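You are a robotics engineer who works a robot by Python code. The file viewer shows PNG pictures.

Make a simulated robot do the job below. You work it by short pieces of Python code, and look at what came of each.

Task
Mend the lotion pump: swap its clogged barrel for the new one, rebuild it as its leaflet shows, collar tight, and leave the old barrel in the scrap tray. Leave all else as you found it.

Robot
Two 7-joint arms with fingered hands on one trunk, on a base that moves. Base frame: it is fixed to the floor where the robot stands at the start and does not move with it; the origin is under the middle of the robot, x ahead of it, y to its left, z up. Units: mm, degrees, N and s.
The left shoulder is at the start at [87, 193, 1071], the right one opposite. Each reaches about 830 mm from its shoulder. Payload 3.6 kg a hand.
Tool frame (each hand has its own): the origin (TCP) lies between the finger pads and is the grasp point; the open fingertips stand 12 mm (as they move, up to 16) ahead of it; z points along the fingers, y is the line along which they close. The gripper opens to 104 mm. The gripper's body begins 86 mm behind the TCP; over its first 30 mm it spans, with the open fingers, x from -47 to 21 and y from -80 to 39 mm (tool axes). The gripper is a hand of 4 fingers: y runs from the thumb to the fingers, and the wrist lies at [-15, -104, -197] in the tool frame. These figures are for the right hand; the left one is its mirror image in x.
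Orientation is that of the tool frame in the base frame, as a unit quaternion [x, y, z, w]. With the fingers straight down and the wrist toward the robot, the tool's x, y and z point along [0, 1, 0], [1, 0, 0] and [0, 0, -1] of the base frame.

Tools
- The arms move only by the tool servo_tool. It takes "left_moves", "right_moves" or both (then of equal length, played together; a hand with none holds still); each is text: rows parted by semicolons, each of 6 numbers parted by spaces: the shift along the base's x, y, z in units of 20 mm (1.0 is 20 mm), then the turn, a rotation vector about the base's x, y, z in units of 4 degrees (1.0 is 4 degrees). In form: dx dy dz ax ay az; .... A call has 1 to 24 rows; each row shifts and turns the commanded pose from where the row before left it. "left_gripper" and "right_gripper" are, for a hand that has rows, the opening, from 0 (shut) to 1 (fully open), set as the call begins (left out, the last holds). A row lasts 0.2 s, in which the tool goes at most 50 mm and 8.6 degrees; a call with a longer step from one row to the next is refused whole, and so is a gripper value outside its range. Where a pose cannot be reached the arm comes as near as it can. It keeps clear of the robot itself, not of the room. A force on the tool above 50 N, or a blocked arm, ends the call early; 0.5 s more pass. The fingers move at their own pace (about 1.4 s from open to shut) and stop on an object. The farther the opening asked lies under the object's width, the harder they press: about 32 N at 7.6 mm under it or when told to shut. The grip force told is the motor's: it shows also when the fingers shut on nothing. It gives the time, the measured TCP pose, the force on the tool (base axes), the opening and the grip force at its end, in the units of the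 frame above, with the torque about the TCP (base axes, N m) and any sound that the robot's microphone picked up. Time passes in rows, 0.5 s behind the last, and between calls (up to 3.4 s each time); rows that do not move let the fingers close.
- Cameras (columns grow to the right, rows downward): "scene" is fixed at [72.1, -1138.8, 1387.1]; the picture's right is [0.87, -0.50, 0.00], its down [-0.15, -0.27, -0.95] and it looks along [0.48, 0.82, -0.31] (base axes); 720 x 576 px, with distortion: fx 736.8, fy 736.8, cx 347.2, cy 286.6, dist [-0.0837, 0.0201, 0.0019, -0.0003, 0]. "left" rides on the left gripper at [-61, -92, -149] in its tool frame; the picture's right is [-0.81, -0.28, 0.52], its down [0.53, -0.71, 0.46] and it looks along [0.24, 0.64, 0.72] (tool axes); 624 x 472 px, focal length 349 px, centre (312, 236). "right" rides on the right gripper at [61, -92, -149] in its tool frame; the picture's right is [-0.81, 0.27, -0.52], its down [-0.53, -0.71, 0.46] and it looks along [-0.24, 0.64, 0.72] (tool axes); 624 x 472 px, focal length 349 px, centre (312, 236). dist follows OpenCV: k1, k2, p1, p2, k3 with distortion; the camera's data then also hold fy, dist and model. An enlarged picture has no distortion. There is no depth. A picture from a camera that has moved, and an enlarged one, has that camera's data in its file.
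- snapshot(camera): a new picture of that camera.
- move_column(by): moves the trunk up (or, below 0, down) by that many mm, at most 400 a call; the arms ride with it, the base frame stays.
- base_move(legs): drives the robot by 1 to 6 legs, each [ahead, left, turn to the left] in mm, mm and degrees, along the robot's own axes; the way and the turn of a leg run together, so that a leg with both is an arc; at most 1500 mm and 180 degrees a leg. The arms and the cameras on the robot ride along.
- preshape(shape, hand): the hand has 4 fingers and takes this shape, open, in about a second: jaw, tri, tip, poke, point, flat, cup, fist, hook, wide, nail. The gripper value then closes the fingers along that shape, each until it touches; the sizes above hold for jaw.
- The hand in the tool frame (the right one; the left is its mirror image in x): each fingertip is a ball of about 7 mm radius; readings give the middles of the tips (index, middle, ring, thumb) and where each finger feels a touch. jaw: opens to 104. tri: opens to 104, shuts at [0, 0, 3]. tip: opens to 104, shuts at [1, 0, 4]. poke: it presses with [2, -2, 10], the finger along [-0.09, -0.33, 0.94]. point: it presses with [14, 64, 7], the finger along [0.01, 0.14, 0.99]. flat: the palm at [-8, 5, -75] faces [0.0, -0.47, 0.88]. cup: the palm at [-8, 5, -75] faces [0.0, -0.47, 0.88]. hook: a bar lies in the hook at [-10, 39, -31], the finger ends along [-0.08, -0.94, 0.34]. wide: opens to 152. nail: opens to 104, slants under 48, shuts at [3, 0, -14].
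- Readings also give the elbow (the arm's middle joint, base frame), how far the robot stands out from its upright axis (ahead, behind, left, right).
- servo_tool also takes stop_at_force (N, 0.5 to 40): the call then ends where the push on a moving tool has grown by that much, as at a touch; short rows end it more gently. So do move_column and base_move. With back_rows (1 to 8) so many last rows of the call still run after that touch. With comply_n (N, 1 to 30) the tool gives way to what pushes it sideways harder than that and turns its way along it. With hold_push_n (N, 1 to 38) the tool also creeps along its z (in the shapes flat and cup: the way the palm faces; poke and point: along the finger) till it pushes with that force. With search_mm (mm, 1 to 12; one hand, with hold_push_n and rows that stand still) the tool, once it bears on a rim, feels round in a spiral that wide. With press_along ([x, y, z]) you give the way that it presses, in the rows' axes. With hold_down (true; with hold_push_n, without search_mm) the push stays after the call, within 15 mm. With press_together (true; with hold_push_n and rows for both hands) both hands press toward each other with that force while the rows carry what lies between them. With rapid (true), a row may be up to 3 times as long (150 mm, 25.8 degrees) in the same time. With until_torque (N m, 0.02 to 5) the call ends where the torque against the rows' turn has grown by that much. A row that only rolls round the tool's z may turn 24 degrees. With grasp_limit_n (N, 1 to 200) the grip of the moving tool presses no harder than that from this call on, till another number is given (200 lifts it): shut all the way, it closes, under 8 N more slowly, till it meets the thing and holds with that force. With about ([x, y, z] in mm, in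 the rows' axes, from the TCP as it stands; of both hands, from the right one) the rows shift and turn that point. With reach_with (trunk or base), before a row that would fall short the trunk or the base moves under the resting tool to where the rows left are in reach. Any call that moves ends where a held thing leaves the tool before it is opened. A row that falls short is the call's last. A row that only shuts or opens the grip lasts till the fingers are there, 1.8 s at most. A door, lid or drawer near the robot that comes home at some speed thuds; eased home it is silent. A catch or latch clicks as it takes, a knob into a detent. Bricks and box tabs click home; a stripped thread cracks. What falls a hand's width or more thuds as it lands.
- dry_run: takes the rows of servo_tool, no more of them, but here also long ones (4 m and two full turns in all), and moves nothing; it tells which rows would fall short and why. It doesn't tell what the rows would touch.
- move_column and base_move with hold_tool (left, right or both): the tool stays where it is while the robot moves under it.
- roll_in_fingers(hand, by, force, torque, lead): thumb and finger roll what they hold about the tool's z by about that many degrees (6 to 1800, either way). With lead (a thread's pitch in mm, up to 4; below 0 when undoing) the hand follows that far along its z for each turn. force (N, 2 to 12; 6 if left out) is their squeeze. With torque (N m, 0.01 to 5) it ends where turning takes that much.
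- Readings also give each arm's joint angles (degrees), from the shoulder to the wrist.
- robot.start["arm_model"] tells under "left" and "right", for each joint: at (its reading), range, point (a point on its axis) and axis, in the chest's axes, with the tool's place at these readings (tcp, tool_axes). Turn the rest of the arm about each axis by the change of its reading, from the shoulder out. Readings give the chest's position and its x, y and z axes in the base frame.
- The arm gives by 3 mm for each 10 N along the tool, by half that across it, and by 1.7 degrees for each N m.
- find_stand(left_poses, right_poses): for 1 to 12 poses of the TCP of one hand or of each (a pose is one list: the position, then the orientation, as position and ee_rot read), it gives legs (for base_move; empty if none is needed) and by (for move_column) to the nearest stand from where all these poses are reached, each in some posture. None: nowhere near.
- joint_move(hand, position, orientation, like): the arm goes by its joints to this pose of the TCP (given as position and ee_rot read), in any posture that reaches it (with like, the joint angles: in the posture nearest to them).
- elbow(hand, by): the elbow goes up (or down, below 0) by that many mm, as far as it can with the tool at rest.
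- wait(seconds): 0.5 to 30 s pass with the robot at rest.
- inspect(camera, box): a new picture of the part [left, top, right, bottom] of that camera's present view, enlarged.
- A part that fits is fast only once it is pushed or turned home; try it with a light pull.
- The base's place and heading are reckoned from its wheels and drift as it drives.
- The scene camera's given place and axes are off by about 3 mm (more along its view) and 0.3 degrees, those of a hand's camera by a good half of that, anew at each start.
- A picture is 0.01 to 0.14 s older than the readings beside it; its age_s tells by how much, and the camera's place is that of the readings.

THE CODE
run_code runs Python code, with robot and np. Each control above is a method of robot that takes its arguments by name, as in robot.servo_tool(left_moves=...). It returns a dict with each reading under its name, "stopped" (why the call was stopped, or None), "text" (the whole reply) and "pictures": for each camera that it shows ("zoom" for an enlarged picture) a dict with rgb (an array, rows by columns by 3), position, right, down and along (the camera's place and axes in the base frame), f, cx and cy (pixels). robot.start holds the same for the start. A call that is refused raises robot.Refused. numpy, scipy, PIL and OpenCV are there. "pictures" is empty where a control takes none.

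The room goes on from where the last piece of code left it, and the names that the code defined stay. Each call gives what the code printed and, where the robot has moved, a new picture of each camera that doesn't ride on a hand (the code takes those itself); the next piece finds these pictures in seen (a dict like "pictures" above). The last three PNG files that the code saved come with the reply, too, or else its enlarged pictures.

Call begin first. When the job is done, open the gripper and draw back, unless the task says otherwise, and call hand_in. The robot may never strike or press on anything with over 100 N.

Request:
begin()

```text
The code runs in /workdir/runs/start0.
clock: 0.0
left_position: [482.4, -35.9, 1024.0]
left_ee_rot: [0.707, 0.707, 0.0, 0.0]
left_force: [-0.1, -1.2, -0.1]
left_ft_torque: [0.04, 0.02, 0.01]
left_opening: 103.7
left_gripper_force: 0.1
left_shape: jaw
left_fingertips: [[-5.7, 57.4, 3.5], [10.9, 59.4, 4.3], [28.3, 60.0, -0.1], [0.2, -59.0, 1.6]]
left_joint angles: [134.7, 16.6, -72.3, 110.1, 68.5, -106.8, 86.3]
left_elbow: [385.4, 252.5, 1136.4]
right_position: [348.2, -382.3, 1103.4]
right_ee_rot: [0.706, 0.708, 0.001, -0.001]
right_force: [0.7, -0.4, -0.1]
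right_ft_torque: [-0.01, -0.02, -0.02]
right_opening: 103.5
right_gripper_force: 0.1
right_shape: jaw
right_fingertips: [[6.1, 58.1, 2.5], [-11.4, 59.6, 4.5], [-28.0, 59.1, -0.4], [0.4, -59.0, 2.3]]
right_joint angles: [79.7, 130.7, -19.4, 121.1, 123.3, -64.6, 13.1]
right_elbow: [-33.8, -438.2, 1227.8]
trunk travel left (down, up): [-300.0, 236.0]
robot x, y, heading: [1.4, -6.6, -0.3]
stands out: [560.0, 284.0, 316.0, 507.0]
chest position: [69.3, 1.2, 1081.9]
chest axes: [[0.8266, 0.0, -0.5628], [0.0, 1.0, 0.0], [0.5628, 0.0, 0.8266]]
at 0 s; pictures: scene
```

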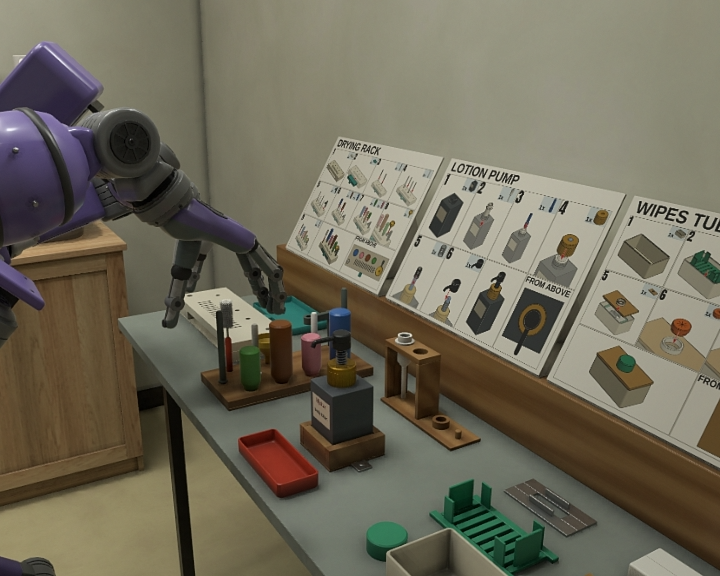

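```python
import numpy as np, cv2
from PIL import Image
print(robot.start.keys())
print(robot.start['arm_model'])
def sv(p,name):
    Image.fromarray(np.asarray(p['rgb']).astype(np.uint8)).save(name)
r=robot.inspect(camera='scene',box=[380,150,630,390])
print(r['text']); sv(r['pictures']['zoom'],'a.png')
r=robot.inspect(camera='scene',box=[280,310,500,490]); sv(r['pictures']['zoom'],'b.png')
print({k:v for k,v in r['pictures']['zoom'].items() if k!='rgb'})
```

```text
dict_keys(['stopped', 'text', 'clock', 'left_position', 'left_ee_rot', 'left_force', 'left_ft_torque', 'left_opening', 'left_gripper_force', 'left_shape', 'left_fingertips', 'left_joint angles', 'left_elbow', 'right_position', 'right_ee_rot', 'right_force', 'right_ft_torque', 'right_opening', 'right_gripper_force', 'right_shape', 'right_fingertips', 'right_joint angles', 'right_elbow', 'trunk travel left (down, up)', 'robot x, y, heading', 'stands out', 'chest position', 'chest axes', 'pictures', 'arm_model'])
{'left': {'at': [134.67, 16.59, -72.25, 110.09, 68.5, -106.8, 86.29], 'range': [[-66.0, 170.0], [-23.0, 147.0], [-147.0, 147.0], [2.0, 144.0], [-164.0, 164.0], [-115.0, 115.0], [-172.0, 172.0]], 'point': [[20.0, 124.6, 0.0], [20.0, 192.6, 0.0], [83.8, 219.3, 63.1], [232.0, 255.1, 222.1], [227.1, 165.7, 258.6], [177.4, -21.4, 288.3], [229.5, -21.4, 270.6]], 'axis': [[0.0, -1.0, 0.0], [-0.703, 0.0, 0.7112], [-0.6816, -0.2855, -0.6738], [0.7315, -0.2921, -0.6161], [0.2537, 0.9553, -0.1517], [-0.3208, -0.0648, -0.9449], [-0.9469, 0.0, 0.3215]], 'slides': [False, False, False, False, False, False, False], 'tcp': [374.8, -36.4, 184.1], 'tool_axes': [[0.0, 1.0, -0.0001], [0.8266, 0.0001, 0.5628], [0.5628, -0.0001, -0.8266]]}, 'right': {'at': [79.69, 130.72, -19.43, 121.12, 123.34, -64.57, 13.1], 'range': [[-66.0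, 170.0], [-23.0, 147.0], [-147.0, 147.0], [2.0, 144.0], [-164.0, 164.0], [-115.0, 115.0], [-172.0, 172.0]], 'point': [[20.0, -124.6, 0.0], [20.0, -192.6, 0.0], [-40.1, -263.6, 10.9], [-168.1, -435.4, 62.2], [-114.4, -438.6, 142.5], [20.5, -398.3, 278.6], [72.6, -398.2, 261.0]], 'axis': [[0.0, -1.0, 0.0], [-0.179, 0.0, -0.9838], [-0.6418, -0.7579, 0.1168], [-0.6436, 0.6152, 0.4553], [0.6886, 0.2059, 0.6953], [0.0747, -0.9739, 0.2144], [0.9471, 0.002, -0.3209]], 'slides': [False, False, False, False, False, False, False], 'tcp': [217.9, -382.9, 174.5], 'tool_axes': [[-0.002, 1.0, 0.0004], [0.8263, 0.0014, 0.5632], [0.5632, 0.0014, -0.8263]]}}
2.37 times; it has an f, cx and cy of its own
{'position': array([   72.1, -1138.8,  1387.1]), 'right': array([ 0.866 , -0.5001,  0.    ]), 'down': array([-0.1534, -0.2656, -0.9518]), 'along': array([ 0.476 ,  0.8242, -0.3067]), 'f': 2345.9, 'cx': 222.0, 'cy': -74.4, 'age_s': 0.039}
at 0 s; pictures: a.png, b.png
```

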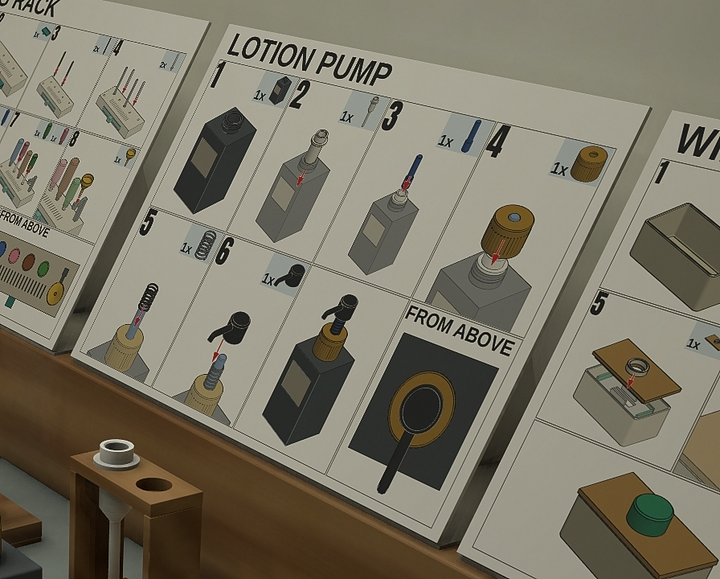

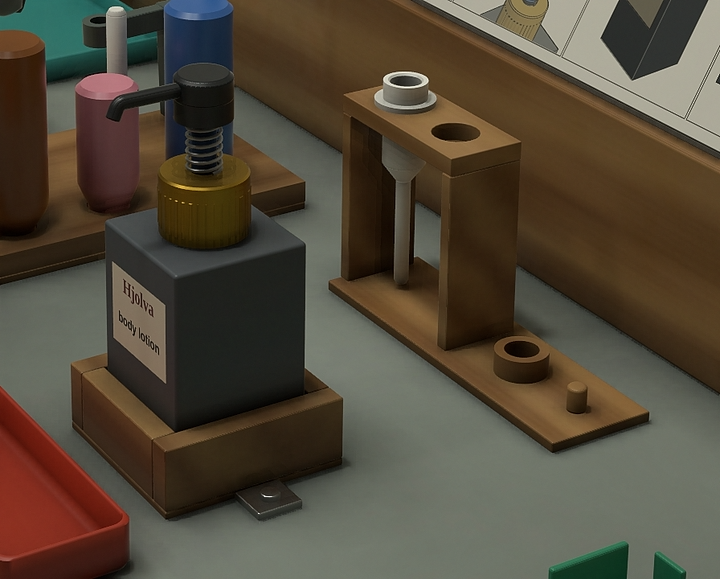

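```python
r=robot.inspect(camera='scene',box=[460,170,620,298]); sv(r['pictures']['zoom'],'a.png')
r=robot.inspect(camera='scene',box=[380,230,570,382]); sv(r['pictures']['zoom'],'b.png')
L=robot.snapshot(camera='left');R=robot.snapshot(camera='right')
print(L['text'])
pl=L['pictures']['left'];pr=R['pictures']['right']
Image.fromarray(np.hstack([pl['rgb'],pr['rgb']])).save('c.png')
print({k:v for k,v in pr.items() if k!='rgb'})
print({k:v for k,v in robot.start['pictures']['scene'].items() if k!='rgb'})
```

```text
taken
{'position': array([ 258.1, -322.8, 1254.1]), 'right': array([ 0.2757, -0.8108,  0.5163]), 'down': array([-0.7118, -0.5333, -0.4572]), 'along': array([ 0.6461, -0.2415, -0.7241]), 'f': 348.8, 'cx': 312.0, 'cy': 236.0, 'age_s': 0.03}
{'position': array([   72.1, -1138.8,  1387.1]), 'right': array([ 0.866 , -0.5001,  0.    ]), 'down': array([-0.1534, -0.2656, -0.9518]), 'along': array([ 0.476 ,  0.8242, -0.3067]), 'f': 736.8, 'cx': 347.2, 'cy': 286.6, 'fy': 736.8, 'dist': array([-0.0837,  0.0201,  0.0019, -0.0003,  0.    ]), 'model': 'radial', 'age_s': 0.039}
at 0 s; pictures: a.png, b.png, c.png
```

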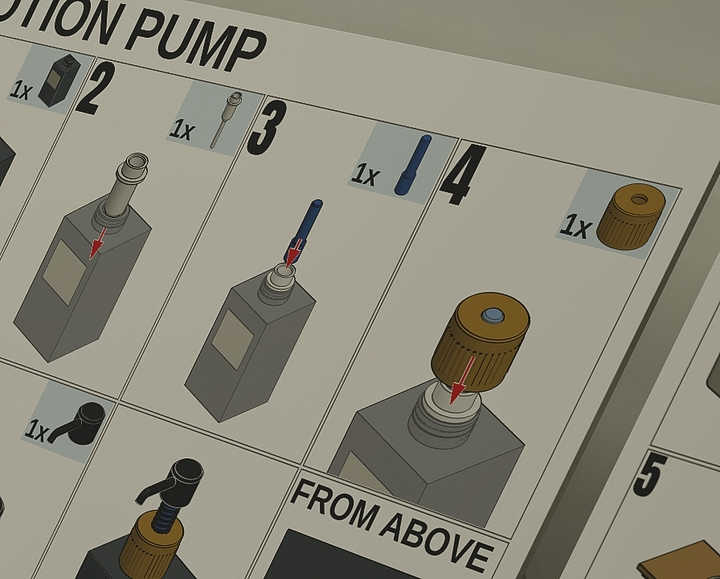

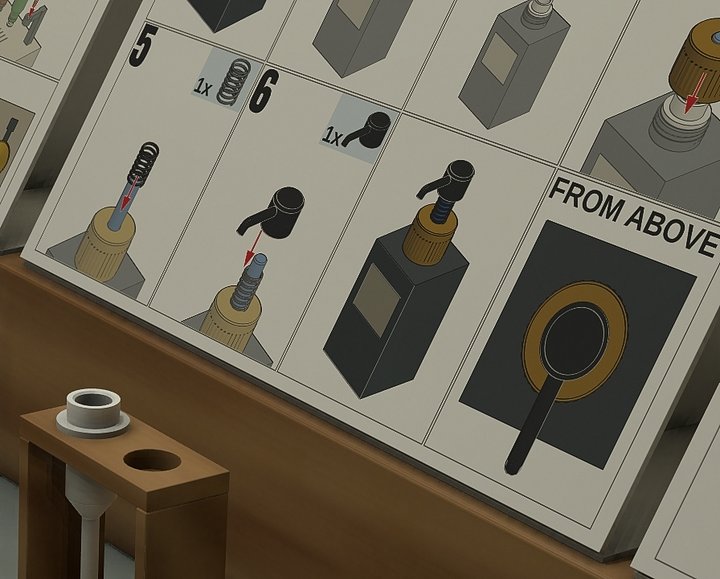

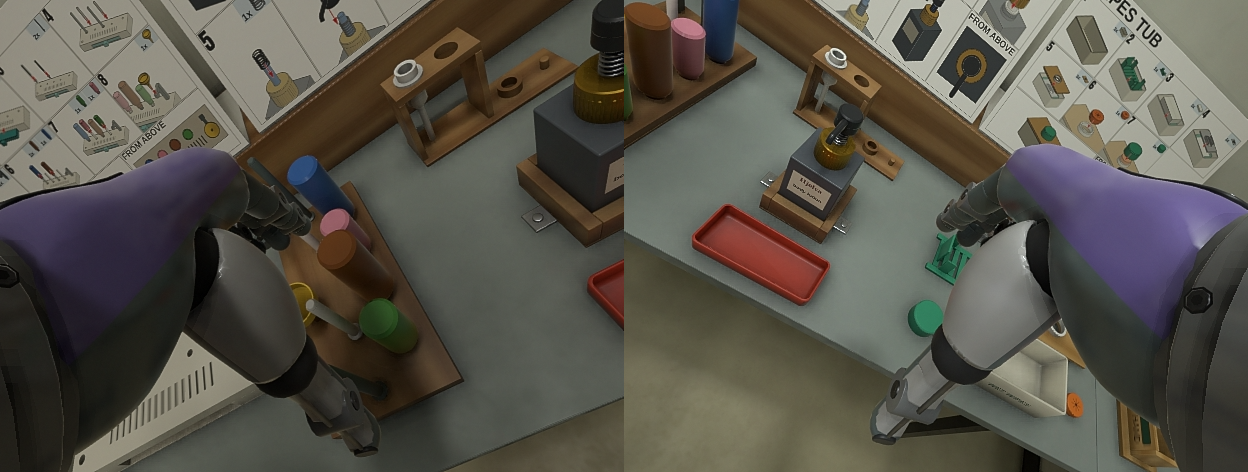

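```python
from scipy.spatial.transform import Rotation as Rot
import pickle
P={}
def zoom(cam,box,name):
    r=robot.inspect(camera=cam,box=[int(b) for b in box]); p=r['pictures']['zoom']; P[name]=p; sv(p,name+'.png'); return p
def snap(cam,name):
    r=robot.snapshot(camera=cam); p=r['pictures'][cam]; P[name]=p; sv(p,name+'.png'); return p
def ray(p,u,v):
    if isinstance(p,str): p=P[p]
    if 'dist' in p and p['dist'] is not None:
        K=np.array([[p['f'],0,p['cx']],[0,p.get('fy',p['f']),p['cy']],[0,0,1]])
        x,y=cv2.undistortPoints(np.array([[[u,v]]],float),K,np.array(p['dist']))[0,0]
    else: x=(u-p['cx'])/p['f'];y=(v-p['cy'])/p['f']
    d=np.array(p['along'])+x*np.array(p['right'])+y*np.array(p['down'])
    return np.array(p['position'],float),d/np.linalg.norm(d)
def tri(*obs):
    A=np.zeros((3,3));b=np.zeros(3);rs=[ray(*o) for o in obs]
    for o,d in rs:
        M=np.eye(3)-np.outer(d,d);A+=M;b+=M@o
    x=np.linalg.solve(A,b)
    return x.round(1),[round(float(np.linalg.norm(np.cross(x-o,d))),1) for o,d in rs]
def onz(p,u,v,z):
    o,d=ray(p,u,v); return (o+d*(z-o[2])/d[2]).round(1)
def proj(p,X):
    if isinstance(p,str): p=P[p]
    X=np.array(X,float)-p['position']; z=X@p['along']; x=X@p['right']/z; y=X@p['down']/z
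    if 'dist' in p and p['dist'] is not None:
        k1,k2,p1,p2,k3=p['dist']; r2=x*x+y*y; s=1+k1*r2+k2*r2*r2
        x,y=x*s+2*p1*x*y+p2*(r2+2*x*x), y*s+p1*(r2+2*y*y)+2*p2*x*y
    return np.stack([p['cx']+p['f']*x,p['cy']+p['f']*y],-1)
zoom('scene',[290,315,490,475],'s0')
zoom('right',[130,30,310,250],'r0')
zoom('left',[370,0,624,250],'l0')
for k in P: print(k,P[k]['rgb'].shape,P[k]['f'])
```

```text
s0 (579, 720, 3) 2634.9
r0 (472, 624, 3) 748.3
l0 (472, 624, 3) 658.5
at 0 s; pictures: s0.png, r0.png, l0.png
```

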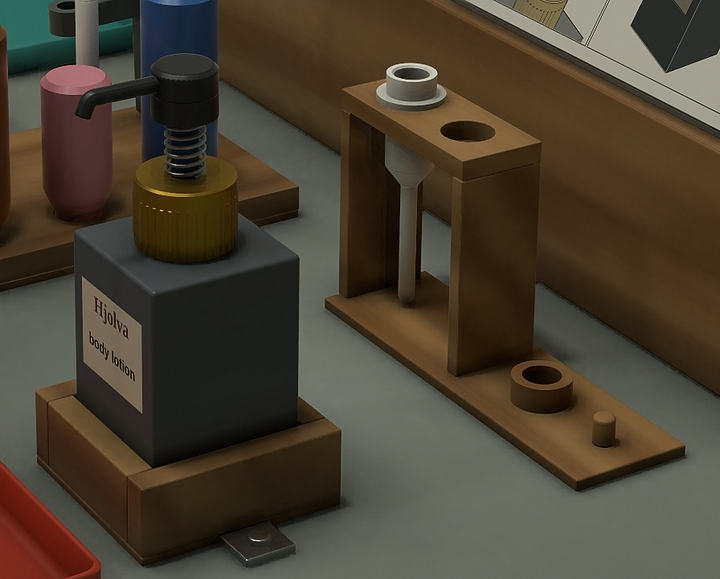

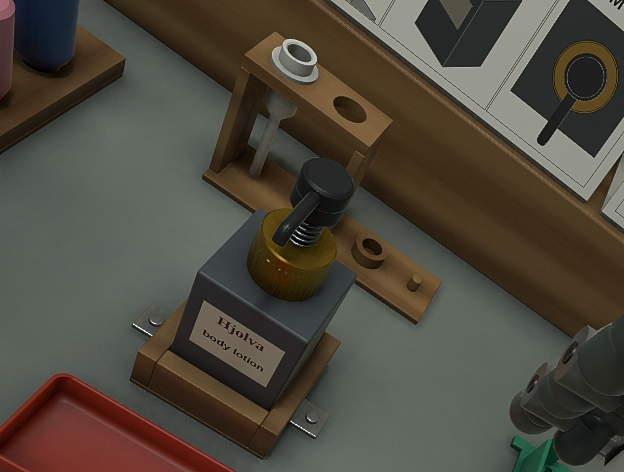

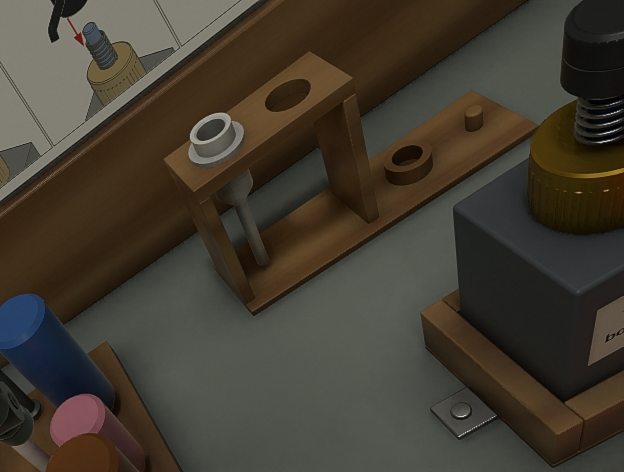

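```python
print('barrel top',tri(('s0',412,73),('r0',299,51),('l0',211,129)))
print('hole',tri(('s0',467.5,131),('r0',349,109),('l0',288,95)))
print('ring top',tri(('s0',542,374),('r0',372,247),('l0',407,156)))
print('peg top',tri(('s0',604,416),('r0',417,278),('l0',473,110)))
print('tube bottom',tri(('s0',406,304),('r0',255,176),('l0',264,265)))
print('head top',tri(('s0',184.5,65),('r0',327,178)))
print('spout tip',tri(('s0',83,116),('r0',279,242)))
print('stand corner',tri(('s0',578,490),('r0',417,324),('l0',536,132)))
print('stand corner2',tri(('s0',325,307),('r0',203,180),('l0',252,316)))
print('bottle corner FL',tri(('s0',75,233),('r0',197,273),('l0',579,293)))
print('bottle corner FR',tri(('s0',155,292),('r0',306,340)))
print('bottle corner BR',tri(('s0',299,256),('r0',357,277)))
print('bottle corner BL',tri(('l0',455,207),('r0',256,210)))
print('screw R',tri(('s0',258,537),('r0',312,417)))
print('screw L',tri(('l0',460,410),('r0',156,320)))
print('holder FR bottom',tri(('s0',141,567),('r0',264,457)))
P['S']=robot.start['pictures']['scene'];P['R']=pr;P['L']=pl
for a,b in [((239,440),(69,237)),((275,429),(104,205)),((318,472),(205,262)),((279,485),(182,298))]:
    print('tray',tri(('S',*a),('R',*b)))
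```

```text
barrel top (array([ 738.3, -184.5,  928.6]), [2.4, 3.9, 1.9])
hole (array([ 738.3, -230.1,  915.5]), [2.3, 3.5, 1.7])
ring top (array([ 739.4, -291.7,  819.1]), [2.4, 3.7, 1.9])
peg top (array([ 739.5, -336.3,  819.5]), [2.6, 3.3, 1.4])
tube bottom (array([ 739.7, -184.6,  808.2]), [3.7, 5.3, 2.6])
head top (array([ 566.1, -269. ,  995.7]), [2.2, 2.2])
spout tip (array([ 520.1, -269.6,  984. ]), [3.4, 3.4])
stand corner (array([ 711.5, -356.1,  801.1]), [2.9, 4.4, 2.2])
stand corner2 (array([ 710.4, -157.6,  801.7]), [3.6, 5.0, 2.7])
bottle corner FL (array([ 535.5, -232.8,  913.4]), [3.6, 3.9, 1.1])
bottle corner FR (array([ 535.5, -301. ,  915.8]), [3.4, 3.4])
bottle corner BR (array([ 600.7, -303.7,  916.6]), [2.4, 2.4])
bottle corner BL (array([ 606.1, -233. ,  911.6]), [1.3, 1.3])
screw R (array([ 568.8, -327.6,  808. ]), [3.7, 3.7])
screw L (array([ 574.6, -207. ,  802.9]), [2.3, 2.3])
holder FR bottom (array([ 522.4, -315.5,  802.9]), [5.5, 5.5])
tray (array([ 432.1, -194.3,  821.7]), [5.7, 5.7])
tray (array([ 489. , -198. ,  826.3]), [3.7, 3.7])
tray (array([ 491.5, -337.5,  824.6]), [4.3, 4.3])
tray (array([ 432.7, -336.8,  822.2]), [5.4, 5.4])
at 0 s; pictures: none, as the robot has not moved
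```

```python
ST=dict(robot.start)
def upd(r):
    for k,v in r.items():
        if k not in('pictures','text'): ST[k]=v
    return r
def pos(h='right'): return np.array(ST[h+'_position'],float)
def rot(h='right'): return Rot.from_quat(ST[h+'_ee_rot'])
R0=Rot.from_matrix(np.array([[0,1,0],[1,0,0],[0,0,-1]]).T)
def yaw(a): return Rot.from_euler('z',a,degrees=True)*R0
def rows(d,rv,n):
    return '; '.join([' '.join('%.4f'%x for x in list(np.array(d)/n/20)+list(np.array(rv)/n/4))]*n)
Z='0 0 0 0 0 0'
def show(r,h='right'):
    e=(rot(h)*R0.inv()).as_rotvec(degrees=True)
    print(h,'t',r.get('clock'),'pos',r[h+'_position'],'rv',e.round(1),'F',r[h+'_force'],'T',r[h+'_ft_torque'],'open',r[h+'_opening'],'gF',r[h+'_gripper_force'],'stop',r['stopped'],{k:r[k] for k in r if 'sound' in k or 'touch' in k or 'heard' in k})
def plan(h,p=None,R=None,step=25,astep=6):
    d=np.zeros(3) if p is None else np.array(p,float)-pos(h)
    rv=np.zeros(3) if R is None else (R*rot(h).inv()).as_rotvec(degrees=True)
    n=int(max(1,np.ceil(np.linalg.norm(d)/step),np.ceil(np.linalg.norm(rv)/astep)))
    return d,rv,n
def sv_tool(h,txt,g=None,quiet=False,**kw):
    a={h+'_moves':txt}
    if g is not None: a[h+'_gripper']=g
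    r=upd(robot.servo_tool(**a,**kw))
    if not quiet: show(r,h)
    return r
def move(h,p=None,R=None,step=25,astep=6,g=None,quiet=False,**kw):
    d,rv,n=plan(h,p,R,step,astep)
    k=int(np.ceil(n/23))
    for i in range(k):
        m=int(np.ceil(n/k))
        r=sv_tool(h,rows(d/k,rv/k,m)+('; '+Z if i==k-1 and 'stop_at_force' not in kw else ''),g,quiet or i<k-1,**kw)
        if r['stopped']: 
            print('STOPPED',r['stopped']);break
    return r
def dry(h,p,R):
    d,rv,n=plan(h,p,R,50,8)
    print(robot.dry_run(**{h+'_moves':rows(d,rv,min(n,24))})['text'])
for p,a in [((569,-268,985),0),((569,-268,1070),0),((738,-184,925),0),((738,-184,1060),0),((739,-336,830),0),((739,-336,830),-45),((460,-268,840),0)]:
    print(p,a);dry('right',p,yaw(a))
```

```text
(569, -268, 985) 0
every row is in reach
right fingertips at the last pose, as now bent (base frame): [[627.0, -262.0, 982.0], [628.0, -279.0, 981.0], [628.0, -296.0, 985.0], [510.0, -268.0, 983.0]]
(569, -268, 1070) 0
every row is in reach
right fingertips at the last pose, as now bent (base frame): [[627.0, -262.0, 1067.0], [628.0, -279.0, 1066.0], [628.0, -296.0, 1070.0], [510.0, -268.0, 1068.0]]
(738, -184, 925) 0
every row is in reach
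right fingertips at the last pose, as now bent (base frame): [[796.0, -179.0, 922.0], [797.0, -196.0, 922.0], [797.0, -213.0, 926.0], [679.0, -185.0, 923.0]]
(738, -184, 1060) 0
every row is in reach
right fingertips at the last pose, as now bent (base frame): [[796.0, -179.0, 1057.0], [797.0, -196.0, 1056.0], [797.0, -213.0, 1060.0], [679.0, -185.0, 1058.0]]
(739, -336, 830) 0
every row is in reach
right fingertips at the last pose, as now bent (base frame): [[797.0, -331.0, 827.0], [798.0, -348.0, 827.0], [798.0, -365.0, 831.0], [680.0, -337.0, 828.0]]
(739, -336, 830) -45
every row is in reach
right fingertips at the last pose, as now bent (base frame): [[785.0, -374.0, 827.0], [773.0, -386.0, 826.0], [761.0, -398.0, 831.0], [698.0, -295.0, 828.0]]
(460, -268, 840) 0
every row is in reach
right fingertips at the last pose, as now bent (base frame): [[518.0, -263.0, 837.0], [519.0, -280.0, 836.0], [519.0, -297.0, 840.0], [401.0, -269.0, 838.0]]
at 0 s; pictures: scene
```

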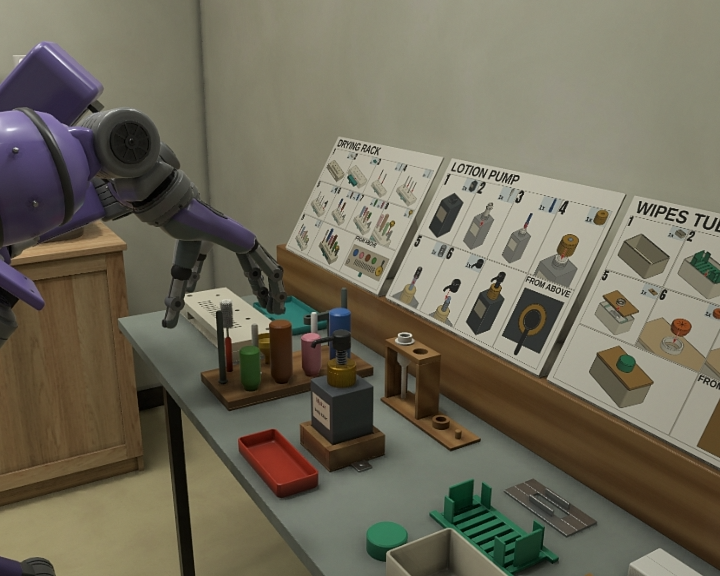

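```python
r=move('right',(470,-320,1100),yaw(0))
print(r['text'])
snap('right','v1')
r=move('right',(540,-320,1080),yaw(45))
snap('right','v2')
r=move('right',(569,-290,1070),yaw(90))
snap('right','v3')
print(r['text'])
```

```text
right t 1.9 pos [468.8, -319.9, 1101.2] rv [0.2 0.  0.2] F [-0.2, 0.2, -0.1] T [-0.02, 0.04, -0.01] open 103.7 gF 0.1 stop None {}
clock: 1.9
left_position: [482.1, -35.9, 1024.2]
left_ee_rot: [0.707, 0.707, 0.0, 0.0]
left_force: [0.0, 0.1, 0.6]
left_ft_torque: [0.02, -0.01, -0.01]
left_opening: 103.7
left_gripper_force: 0.0
left_shape: jaw
left_fingertips: [[-5.7, 57.4, 3.5], [10.9, 59.4, 4.3], [28.3, 60.0, -0.1], [0.2, -59.0, 1.6]]
left_joint angles: [134.7, 16.6, -72.2, 110.1, 68.5, -106.8, 86.3]
left_elbow: [385.4, 252.5, 1136.4]
right_position: [468.8, -319.9, 1101.2]
right_ee_rot: [0.706, 0.708, 0.001, -0.001]
right_force: [-0.2, 0.2, -0.1]
right_ft_torque: [-0.02, 0.04, -0.01]
right_opening: 103.7
right_gripper_force: 0.1
right_shape: jaw
right_fingertips: [[6.1, 58.1, 2.5], [-11.4, 59.6, 4.5], [-28.0, 59.1, -0.4], [0.4, -59.0, 2.3]]
right_joint angles: [41.6, 133.6, 7.4, 111.4, 120.8, -53.1, 25.6]
right_elbow: [85.7, -415.9, 1290.1]
right joints allow a turn about the tool's z of: [110.0, -120.0]
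trunk travel left (down, up): [-300.0, 236.0]
robot x, y, heading: [1.4, -6.6, -0.3]
stands out: [559.0, 284.0, 316.0, 492.0]
chest position: [69.0, 1.2, 1082.0]
chest axes: [[0.8267, 0.0, -0.5626], [0.0, 1.0, 0.0], [0.5626, 0.0, 0.8267]]
right t 4.1 pos [542.0, -320.5, 1077.4] rv [-0.2  0.  45.1] F [-0.5, 0.6, -0.5] T [-0.02, 0.0, -0.04] open 103.7 gF 0.0 stop None {}
right t 6.3 pos [568.3, -288.8, 1071.4] rv [ 0.  -0.2 89.7] F [-0.3, -0.6, -0.2] T [-0.01, 0.02, 0.02] open 103.7 gF 0.0 stop None {}
clock: 6.3
left_position: [482.4, -36.0, 1024.0]
left_ee_rot: [0.707, 0.707, 0.0, 0.0]
left_force: [-0.4, -0.4, 0.0]
left_ft_torque: [0.02, -0.01, -0.01]
left_opening: 103.7
left_gripper_force: 0.1
left_shape: jaw
left_fingertips: [[-5.7, 57.4, 3.5], [10.9, 59.4, 4.3], [28.3, 60.0, -0.1], [0.2, -59.0, 1.6]]
left_joint angles: [134.6, 16.6, -72.3, 110.1, 68.5, -106.8, 86.3]
left_elbow: [385.4, 252.5, 1136.4]
right_position: [568.3, -288.8, 1071.4]
right_ee_rot: [0.003, 1.0, 0.001, 0.001]
right_force: [-0.3, -0.6, -0.2]
right_ft_torque: [-0.01, 0.02, 0.02]
right_opening: 103.7
right_gripper_force: 0.0
right_shape: jaw
right_fingertips: [[6.1, 58.1, 2.5], [-11.4, 59.6, 4.5], [-28.0, 59.1, -0.4], [0.4, -59.0, 2.3]]
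right_joint angles: [-23.6, 137.6, 64.9, 48.6, 146.5, -98.4, -79.1]
right_elbow: [304.2, -381.3, 1189.4]
right joints allow a turn about the tool's z of: [180.0, -10.0]
trunk travel left (down, up): [-300.0, 236.0]
robot x, y, heading: [1.4, -6.6, -0.3]
stands out: [625.0, 284.0, 316.0, 487.0]
chest position: [69.2, 1.2, 1082.1]
chest axes: [[0.8267, 0.0, -0.5626], [0.0, 1.0, 0.0], [0.5626, 0.0, 0.8267]]
at 6 s; pictures: scene, v1.png, v2.png, v3.png
```

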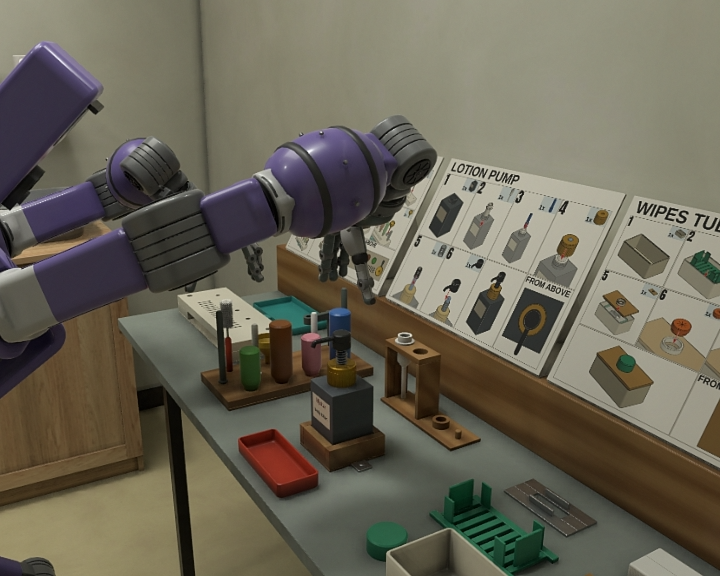

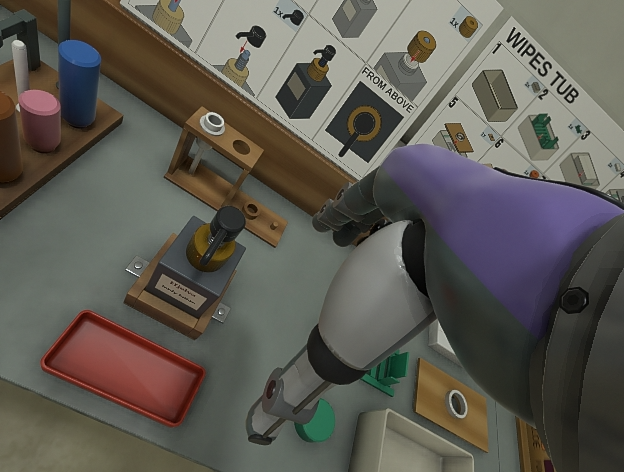

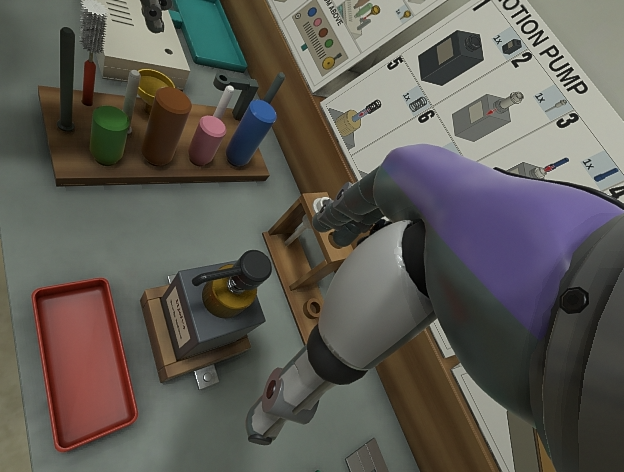

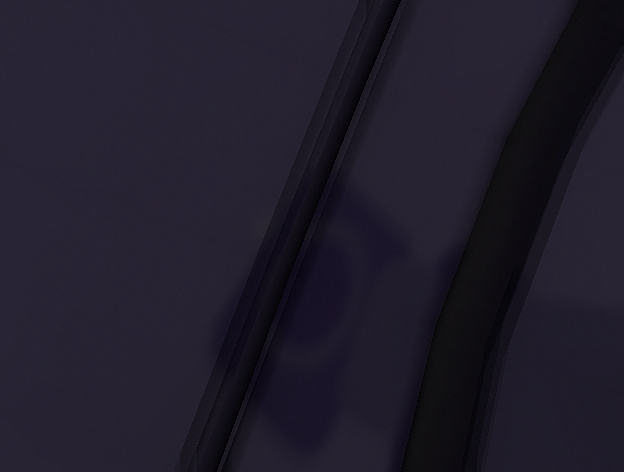

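```python
r=move('right',(569,-290,1075),yaw(50))
print(r['right_joint angles'],r['right_elbow'])
ims=[]
for s in ['tri','tip','nail']:
    r=upd(robot.preshape(shape=s,hand='right'))
    print(s,r['right_fingertips'],r['right_opening'])
    for g in [0.4,0.25,0.12]:
        r=sv_tool('right',';'.join([Z]*5),g=g,quiet=True)
        print(g,r['right_fingertips'],r['right_opening'])
        if g==0.25:
            a=snap('right','t')['rgb']; b=zoom('scene',[280,200,440,328],'t')['rgb']
            ims.append(np.vstack([a,cv2.resize(b,(624,500))]))
Image.fromarray(np.hstack(ims)).save('a.png')
import os; os.remove('t.png')
```

```text
right t 8.0 pos [569.1, -292.3, 1074.2] rv [ 0.   0.2 49.9] F [0.0, 0.3, -0.1] T [-0.01, -0.01, -0.05] open 103.7 gF 0.2 stop None {}
[-9.2, 125.6, 55.3, 76.2, 134.0, -70.5, -35.3] [237.7, -431.5, 1204.9]
tri [[7.9, 59.0, 2.7], [-9.0, 59.0, 4.5], [-25.5, -7.4, -51.9], [-0.9, -59.8, 1.9]] 101.9
0.4 [[8.2, 28.8, 4.0], [-9.1, 26.5, 4.7], [-25.8, -7.0, -55.2], [-0.3, -29.1, 2.7]] 40.9
0.25 [[9.1, 19.5, 4.6], [-9.3, 20.1, 3.9], [-25.8, -7.0, -55.2], [0.3, -20.8, 2.8]] 24.5
0.12 [[8.1, 12.8, 4.0], [-9.5, 13.0, 4.0], [-24.6, -7.1, -56.1], [-0.1, -13.7, 3.2]] 12.7
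tip [[1.2, 57.5, 2.2], [-8.6, -3.9, -44.0], [-24.6, -7.1, -56.1], [-0.7, -58.1, 2.6]] 91.4
0.4 [[0.4, 26.2, 3.9], [-8.8, -3.2, -46.6], [-24.6, -7.1, -56.1], [-0.3, -28.5, 3.3]] 40.9
0.25 [[0.0, 19.0, 4.0], [-8.8, -3.2, -46.6], [-24.7, -7.9, -55.1], [-0.3, -20.5, 3.5]] 24.8
0.12 [[1.7, 13.6, 4.1], [-8.8, -3.2, -46.6], [-24.7, -7.9, -55.1], [-0.5, -13.9, 3.3]] 12.1
nail [[-0.9, 56.3, 2.8], [-8.8, -3.2, -46.6], [-24.7, -7.9, -55.1], [-0.5, -58.1, 2.3]] 101.2
0.4 [[0.9, 28.5, -13.9], [-8.8, -3.2, -46.6], [-24.7, -7.9, -55.1], [0.5, -28.8, -15.1]] 42.4
0.25 [[2.1, 21.5, -13.3], [-8.8, -3.2, -46.6], [-24.7, -7.9, -55.1], [2.1, -20.7, -15.2]] 26.2
0.12 [[2.8, 14.4, -14.2], [-8.8, -3.2, -46.6], [-24.7, -7.9, -55.1], [3.4, -14.1, -14.9]] 13.3
at 28 s; pictures: scene, a.png
```

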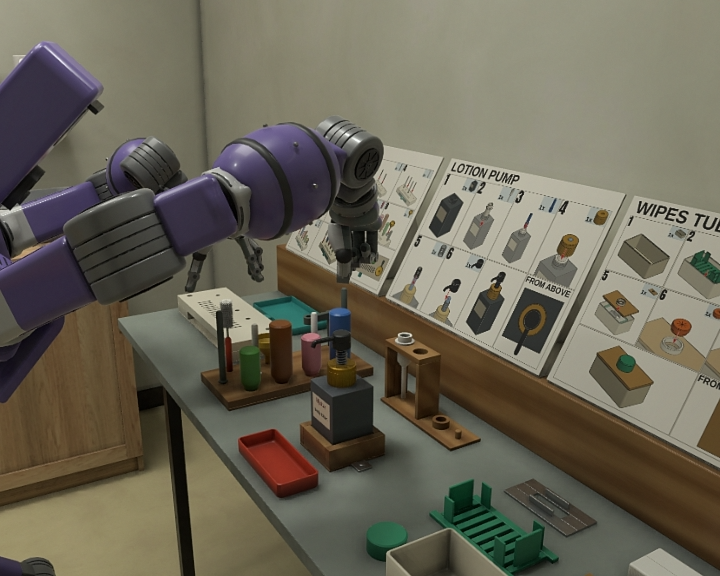

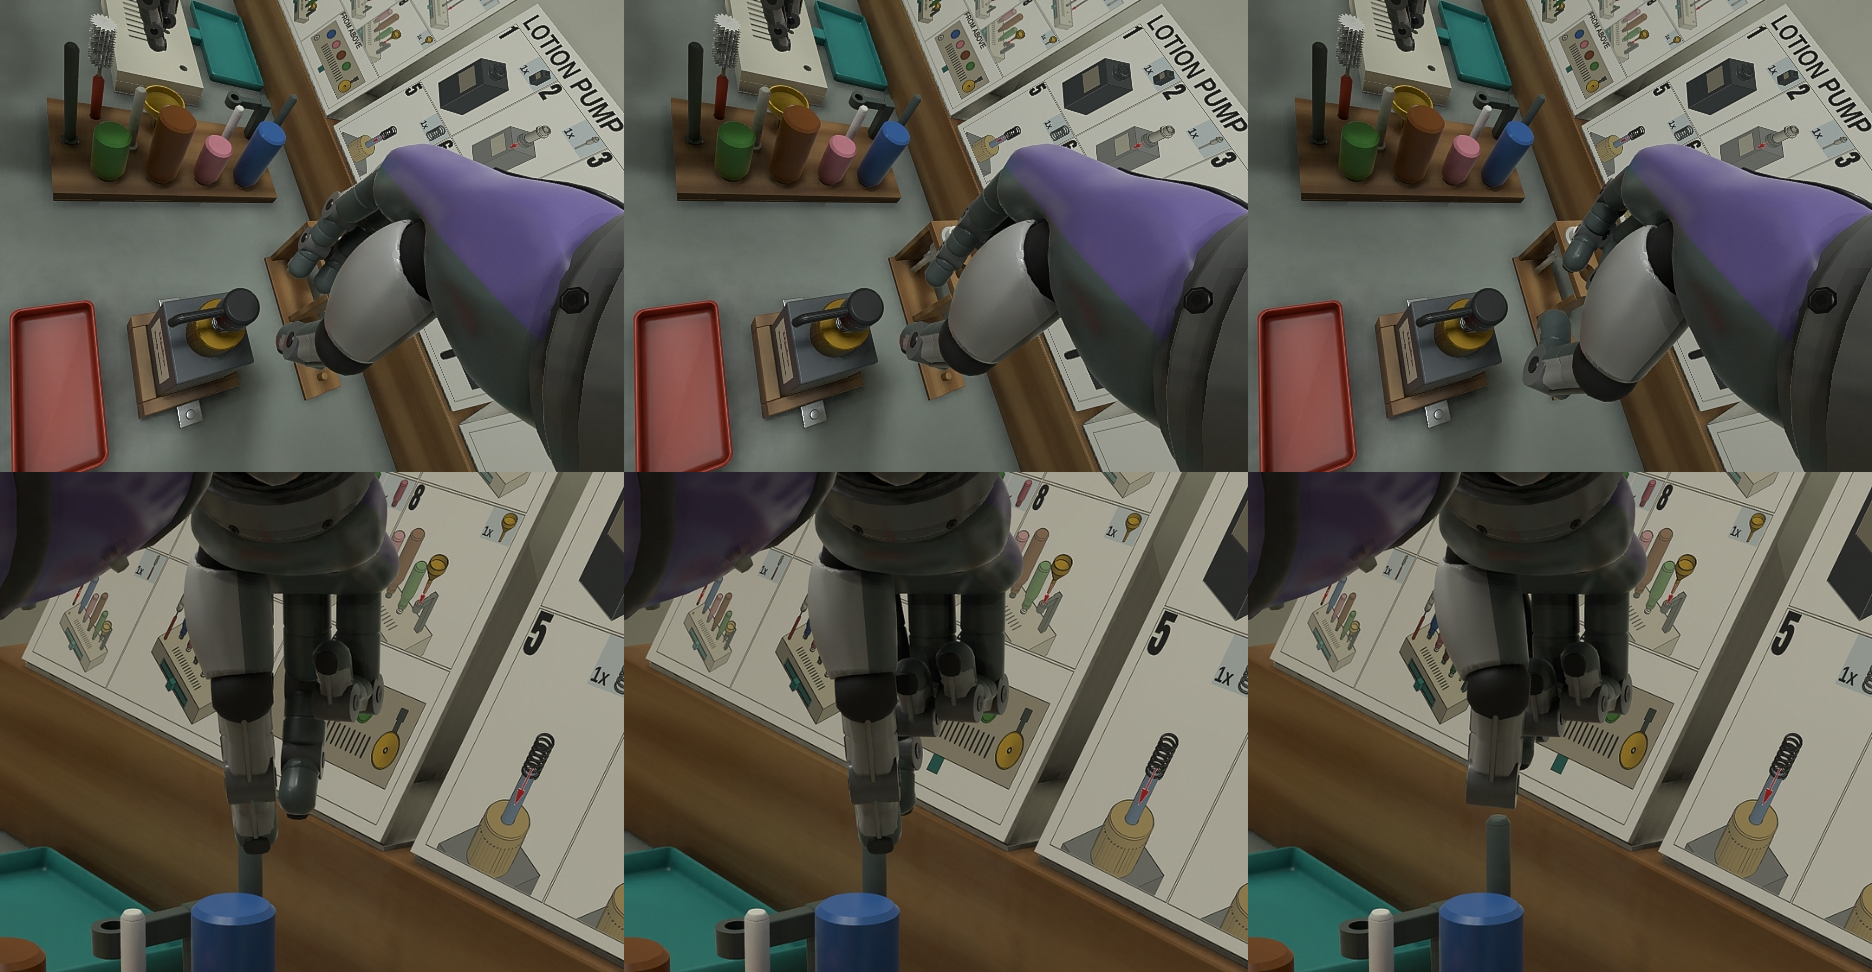

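```python
r=upd(robot.preshape(shape='tri',hand='right'))
CAL=[]
def tilt(a,rx=0,ry=0): return Rot.from_rotvec([rx,ry,0],degrees=True)*yaw(a)
def calshot(h='right'):
    r=sv_tool(h,Z+';'+Z,quiet=True)
    p=robot.snapshot(camera=h)['pictures'][h]
    CAL.append((h,p,pos(h),rot(h))); P['c%d'%(len(CAL)-1)]=p
    return p
for p,R in [((600,-330,1070),yaw(40)),((640,-330,1060),yaw(15)),((560,-340,1060),yaw(15)),((520,-380,1060),tilt(20,0,-15)),((520,-330,1070),tilt(0,0,-15)),((600,-330,1070),yaw(-10)),((560,-300,1090),yaw(-25)),((500,-350,1060),tilt(0,12,0)),((560,-400,1050),tilt(30,12,0)),((520,-330,1060),yaw(10))]:
    move('right',p,R,g=0.6); calshot()
ims=[c[1]['rgb'] for c in CAL]
Image.fromarray(np.vstack([np.hstack(ims[:3]),np.hstack(ims[3:6]),np.hstack(ims[6:9])])).save('a.png')
```

```text
right t 29.7 pos [600.2, -331.2, 1070.2] rv [ 0.3  0.  39.8] F [-0.8, -0.3, 0.4] T [-0.01, -0.01, 0.0] open 63.4 gF 0.2 stop None {}
right t 31.7 pos [639.7, -328.2, 1061.6] rv [-0.2 -0.4 15.3] F [0.0, -0.7, 0.4] T [-0.03, 0.02, -0.02] open 62.6 gF 0.0 stop None {}
right t 33.5 pos [558.6, -340.2, 1060.2] rv [ 0.1  0.1 14.9] F [-0.4, 0.5, -0.2] T [-0.01, 0.02, -0.02] open 62.6 gF 0.1 stop None {}
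right t 35.1 pos [521.6, -379.7, 1058.3] rv [ -2.7 -14.8  19.7] F [0.5, 0.8, -1.1] T [-0.01, 0.03, 0.0] open 62.6 gF 0.0 stop None {}
right t 36.9 pos [520.3, -330.3, 1069.7] rv [ -0.3 -15.1  -0.2] F [-0.1, -0.1, 0.3] T [0.02, 0.01, -0.01] open 62.6 gF 0.0 stop None {}
right t 38.7 pos [599.2, -328.5, 1071.1] rv [  0.1   0.1 -10.1] F [0.9, -0.5, 0.0] T [0.04, -0.01, 0.01] open 62.6 gF 0.0 stop None {}
right t 40.4 pos [558.6, -302.3, 1088.8] rv [  0.1   0.2 -25.2] F [0.0, 0.7, -0.3] T [0.02, 0.01, -0.01] open 62.6 gF 0.0 stop None {}
right t 42.4 pos [501.9, -348.7, 1060.2] rv [12.  -0.3  0.1] F [0.0, -0.3, 0.5] T [-0.01, 0.0, 0.01] open 62.6 gF 0.0 stop None {}
right t 44.4 pos [558.5, -401.0, 1050.4] rv [11.7 -2.8 29.9] F [-0.8, 0.1, -0.2] T [0.03, -0.03, 0.0] open 62.6 gF 0.1 stop None {}
right t 46.3 pos [521.7, -330.1, 1060.2] rv [ 0.1 -0.4 10. ] F [0.5, 0.1, -0.2] T [-0.02, 0.03, -0.01] open 62.6 gF 0.0 stop None {}
at 47 s; pictures: scene, a.png
```

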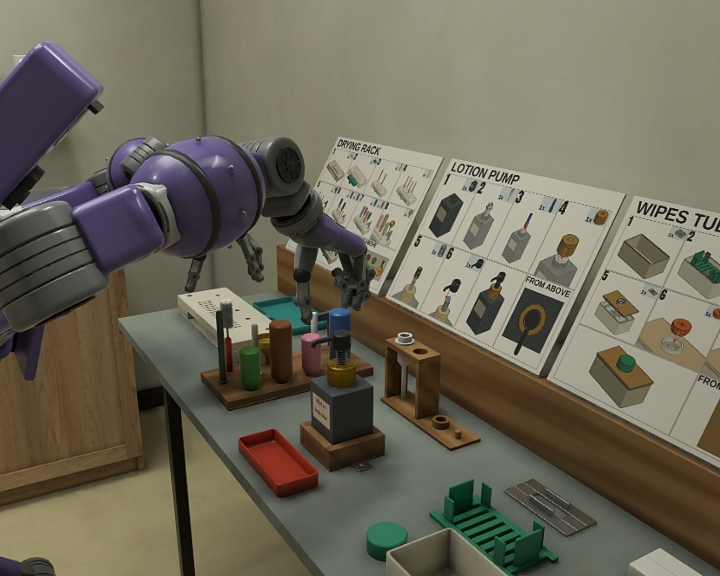

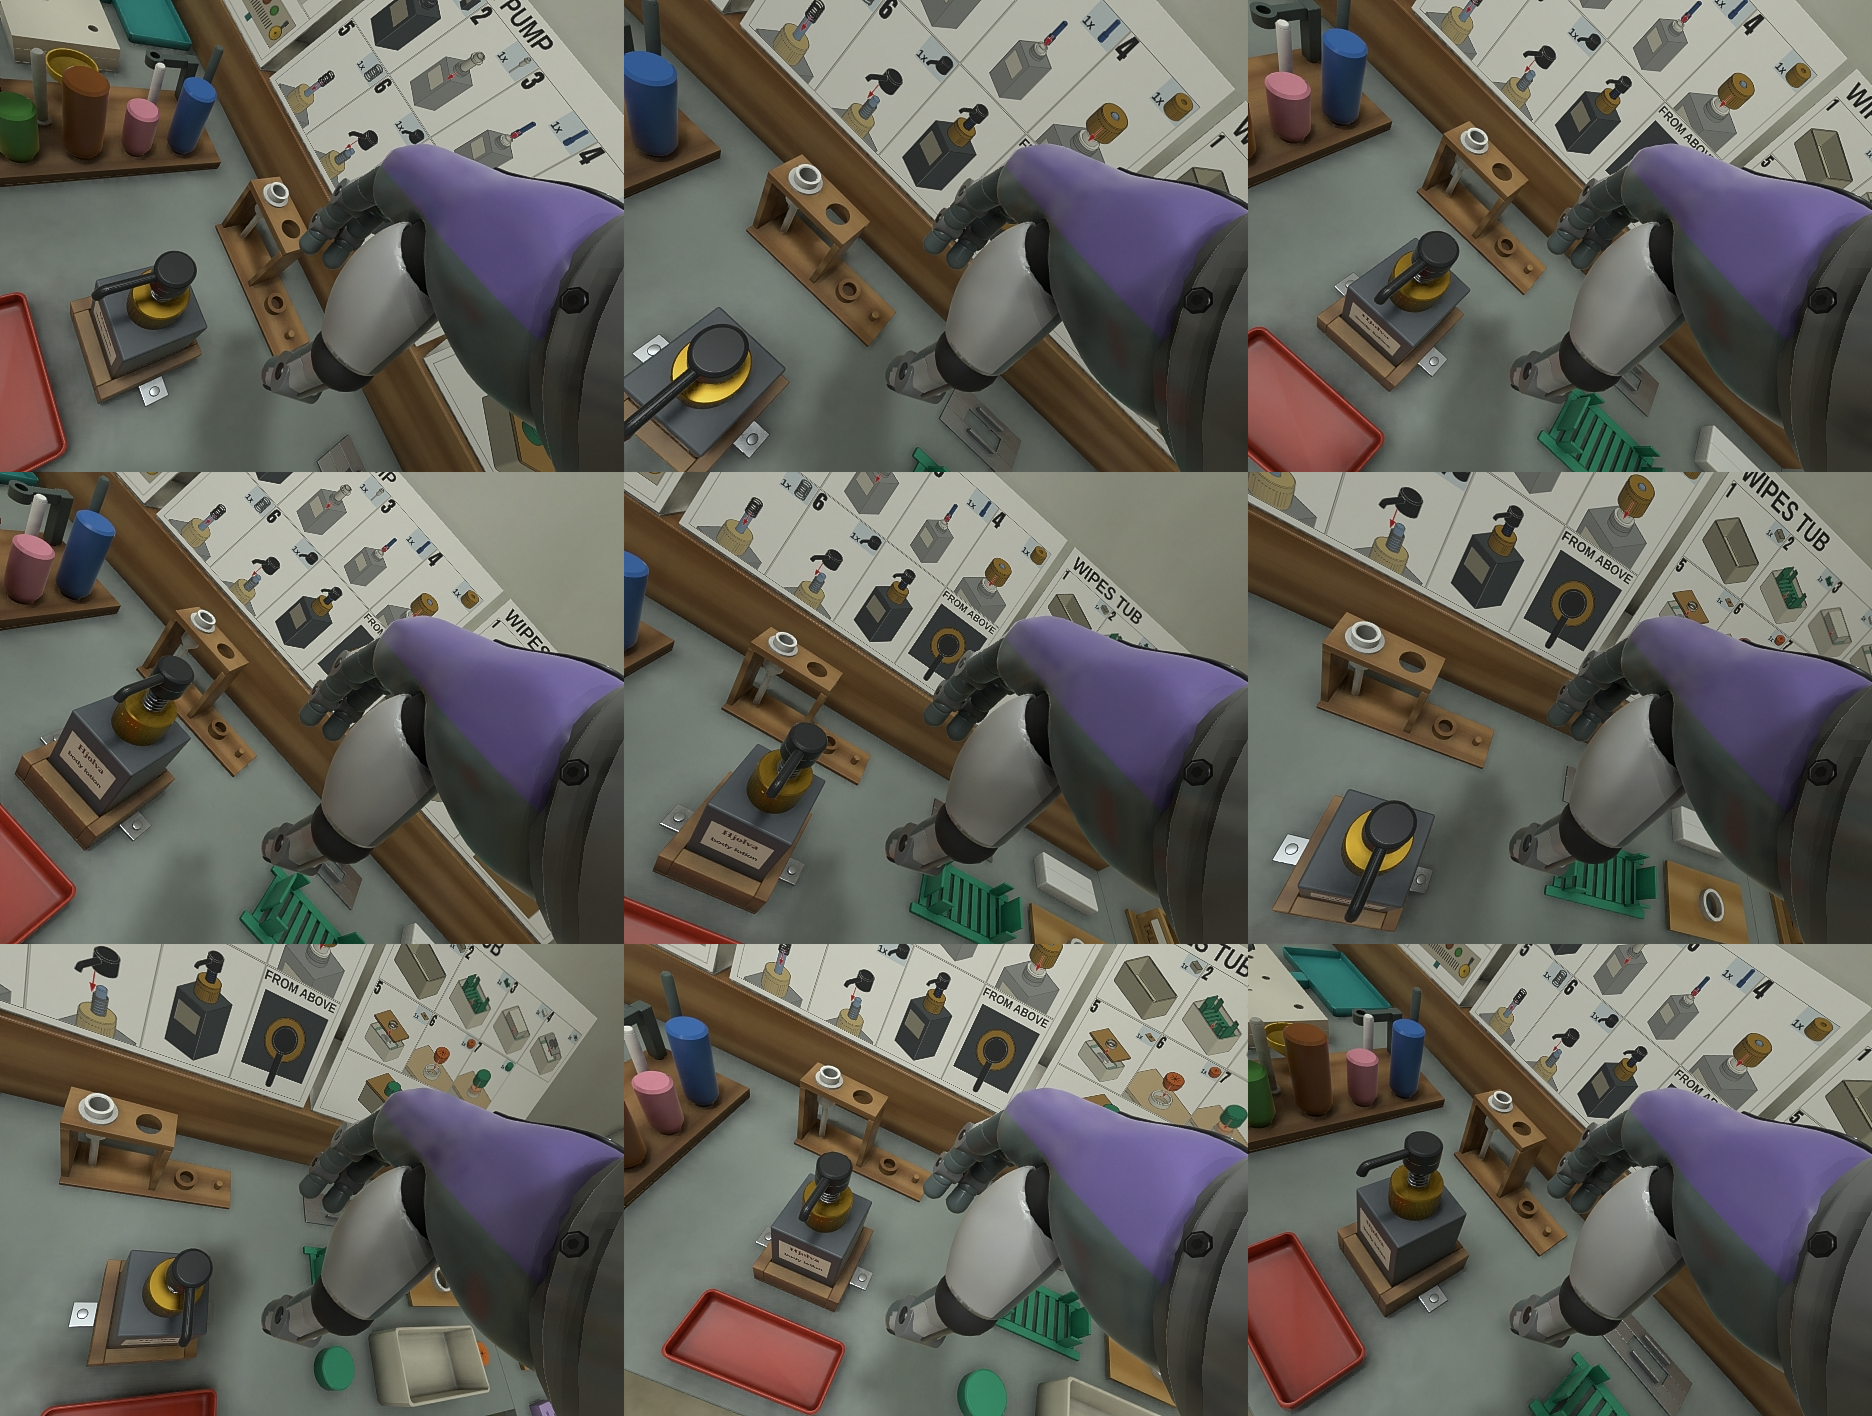

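```python
from scipy.optimize import least_squares
sift=cv2.SIFT_create(contrastThreshold=0.02)
def feats(p,mask=None,s=2):
    g=cv2.cvtColor(np.asarray(p['rgb']),cv2.COLOR_RGB2GRAY); g=cv2.resize(g,None,fx=s,fy=s,interpolation=cv2.INTER_CUBIC)
    m=None if mask is None else cv2.resize(mask,None,fx=s,fy=s,interpolation=cv2.INTER_NEAREST)
    k,d=sift.detectAndCompute(g,m)
    return (np.array([x.pt for x in k])-0.25+0.5)/s-0.5,d
mask=np.full((472,624),255,np.uint8)
cv2.fillPoly(mask,[np.array([[240,420],[240,350],[290,240],[320,185],[390,135],[470,140],[624,185],[624,472],[520,472],[410,370],[330,420]])],0)
def Rc(p): 
    M=np.array([p['right'],p['down'],p['along']]).T; U,_,V=np.linalg.svd(M); return U@V
def corr(p,x):
    R=Rc(p); q=dict(p); q['position']=np.array(p['position'])+R@x[:3]; R2=R@Rot.from_rotvec(x[3:6],degrees=True).as_matrix()
    q['right'],q['down'],q['along']=R2.T; return q
def rays(p,uv):
    uv=np.asarray(uv,float)
    if p.get('dist') is not None:
        K=np.array([[p['f'],0,p['cx']],[0,p.get('fy',p['f']),p['cy']],[0,0,1]])
        xy=cv2.undistortPoints(uv[:,None,:].copy(),K,np.array(p['dist']))[:,0]
    else: xy=(uv-[p['cx'],p['cy']])/p['f']
    d=np.array(p['along'])+xy[:,:1]*p['right']+xy[:,1:]*p['down']; return d/np.linalg.norm(d,axis=1)[:,None]
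def epi(p,q,a,b):
    d1=rays(p,a);d2=rays(q,b);t=np.array(q['position'])-p['position']
    n=np.einsum('ij,ij->i',np.cross(d1,d2),t[None]*np.ones((len(a),1)))
    return n/np.sqrt((np.cross(t,d1)**2).sum(1)+(np.cross(t,d2)**2).sum(1))*349
views=[c[1] for c in CAL]+[P['v1'],P['v2']]
F=[feats(p,mask) for p in views]
bf=cv2.BFMatcher();M=[]
for i in range(len(views)):
    for j in range(i):
        m=[a for a,b in bf.knnMatch(F[i][1],F[j][1],k=2) if a.distance<0.65*b.distance]
        if len(m)<8: continue
        a=F[i][0][[x.queryIdx for x in m]];b=F[j][0][[x.trainIdx for x in m]]
        ok=np.abs(epi(views[i],views[j],a,b))<4
        M.append((i,j,a[ok],b[ok]))
print(len(M),sum(len(m[2]) for m in M))
def res(x):
    vs=[corr(corr(p,x[:6]),x[6+6*k:12+6*k]) for k,p in enumerate(views)]
    return np.concatenate([epi(vs[i],vs[j],a,b)/0.3 for i,j,a,b in M]+[x[:3]/2*1,x[3:6]/0.2]+[(x[6:].reshape(-1,6)/[.3,.3,.3,.05,.05,.05]).ravel()])
x0=np.zeros(6+6*len(views));print(np.median(np.abs(res(x0)))*.3)
s=least_squares(res,x0,loss='soft_l1');print(s.x[:6].round(2),np.median(np.abs(s.fun))*.3);print(s.x[6:].reshape(-1,6).round(2))
print(np.sqrt(np.diag(np.linalg.inv(s.jac.T@s.jac)))[:6].round(2))
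XR=s.x[:6].copy()
```

```text
66 9714
0.35965525518557817
[ 0.74  0.25 -2.49  0.04  0.15 -0.02] 0.10216675569982936
[[-0.21 -0.04  0.89 -0.    0.01  0.  ]
 [ 0.29  1.13 -0.01  0.05  0.05  0.01]
 [ 0.38  0.38  0.04 -0.12 -0.    0.  ]
 [ 0.22 -0.23 -0.29  0.08 -0.02 -0.01]
 [ 0.01 -0.07 -1.07  0.02 -0.01  0.07]
 [-0.72 -0.4  -0.39  0.03 -0.09 -0.01]
 [ 0.12 -0.08  0.    0.    0.01 -0.04]
 [-0.92 -0.17 -0.14 -0.02  0.01 -0.01]
 [ 0.06  0.56 -0.52  0.   -0.03  0.01]
 [ 0.17 -0.53  0.4  -0.04 -0.09 -0.06]
 [-0.09  0.42  1.    0.    0.07  0.01]
 [-0.13 -0.01  0.4  -0.03  0.18  0.03]]
[0.72 0.69 1.19 0.07 0.07 0.07]
at 47 s; pictures: none, as the robot has not moved
```

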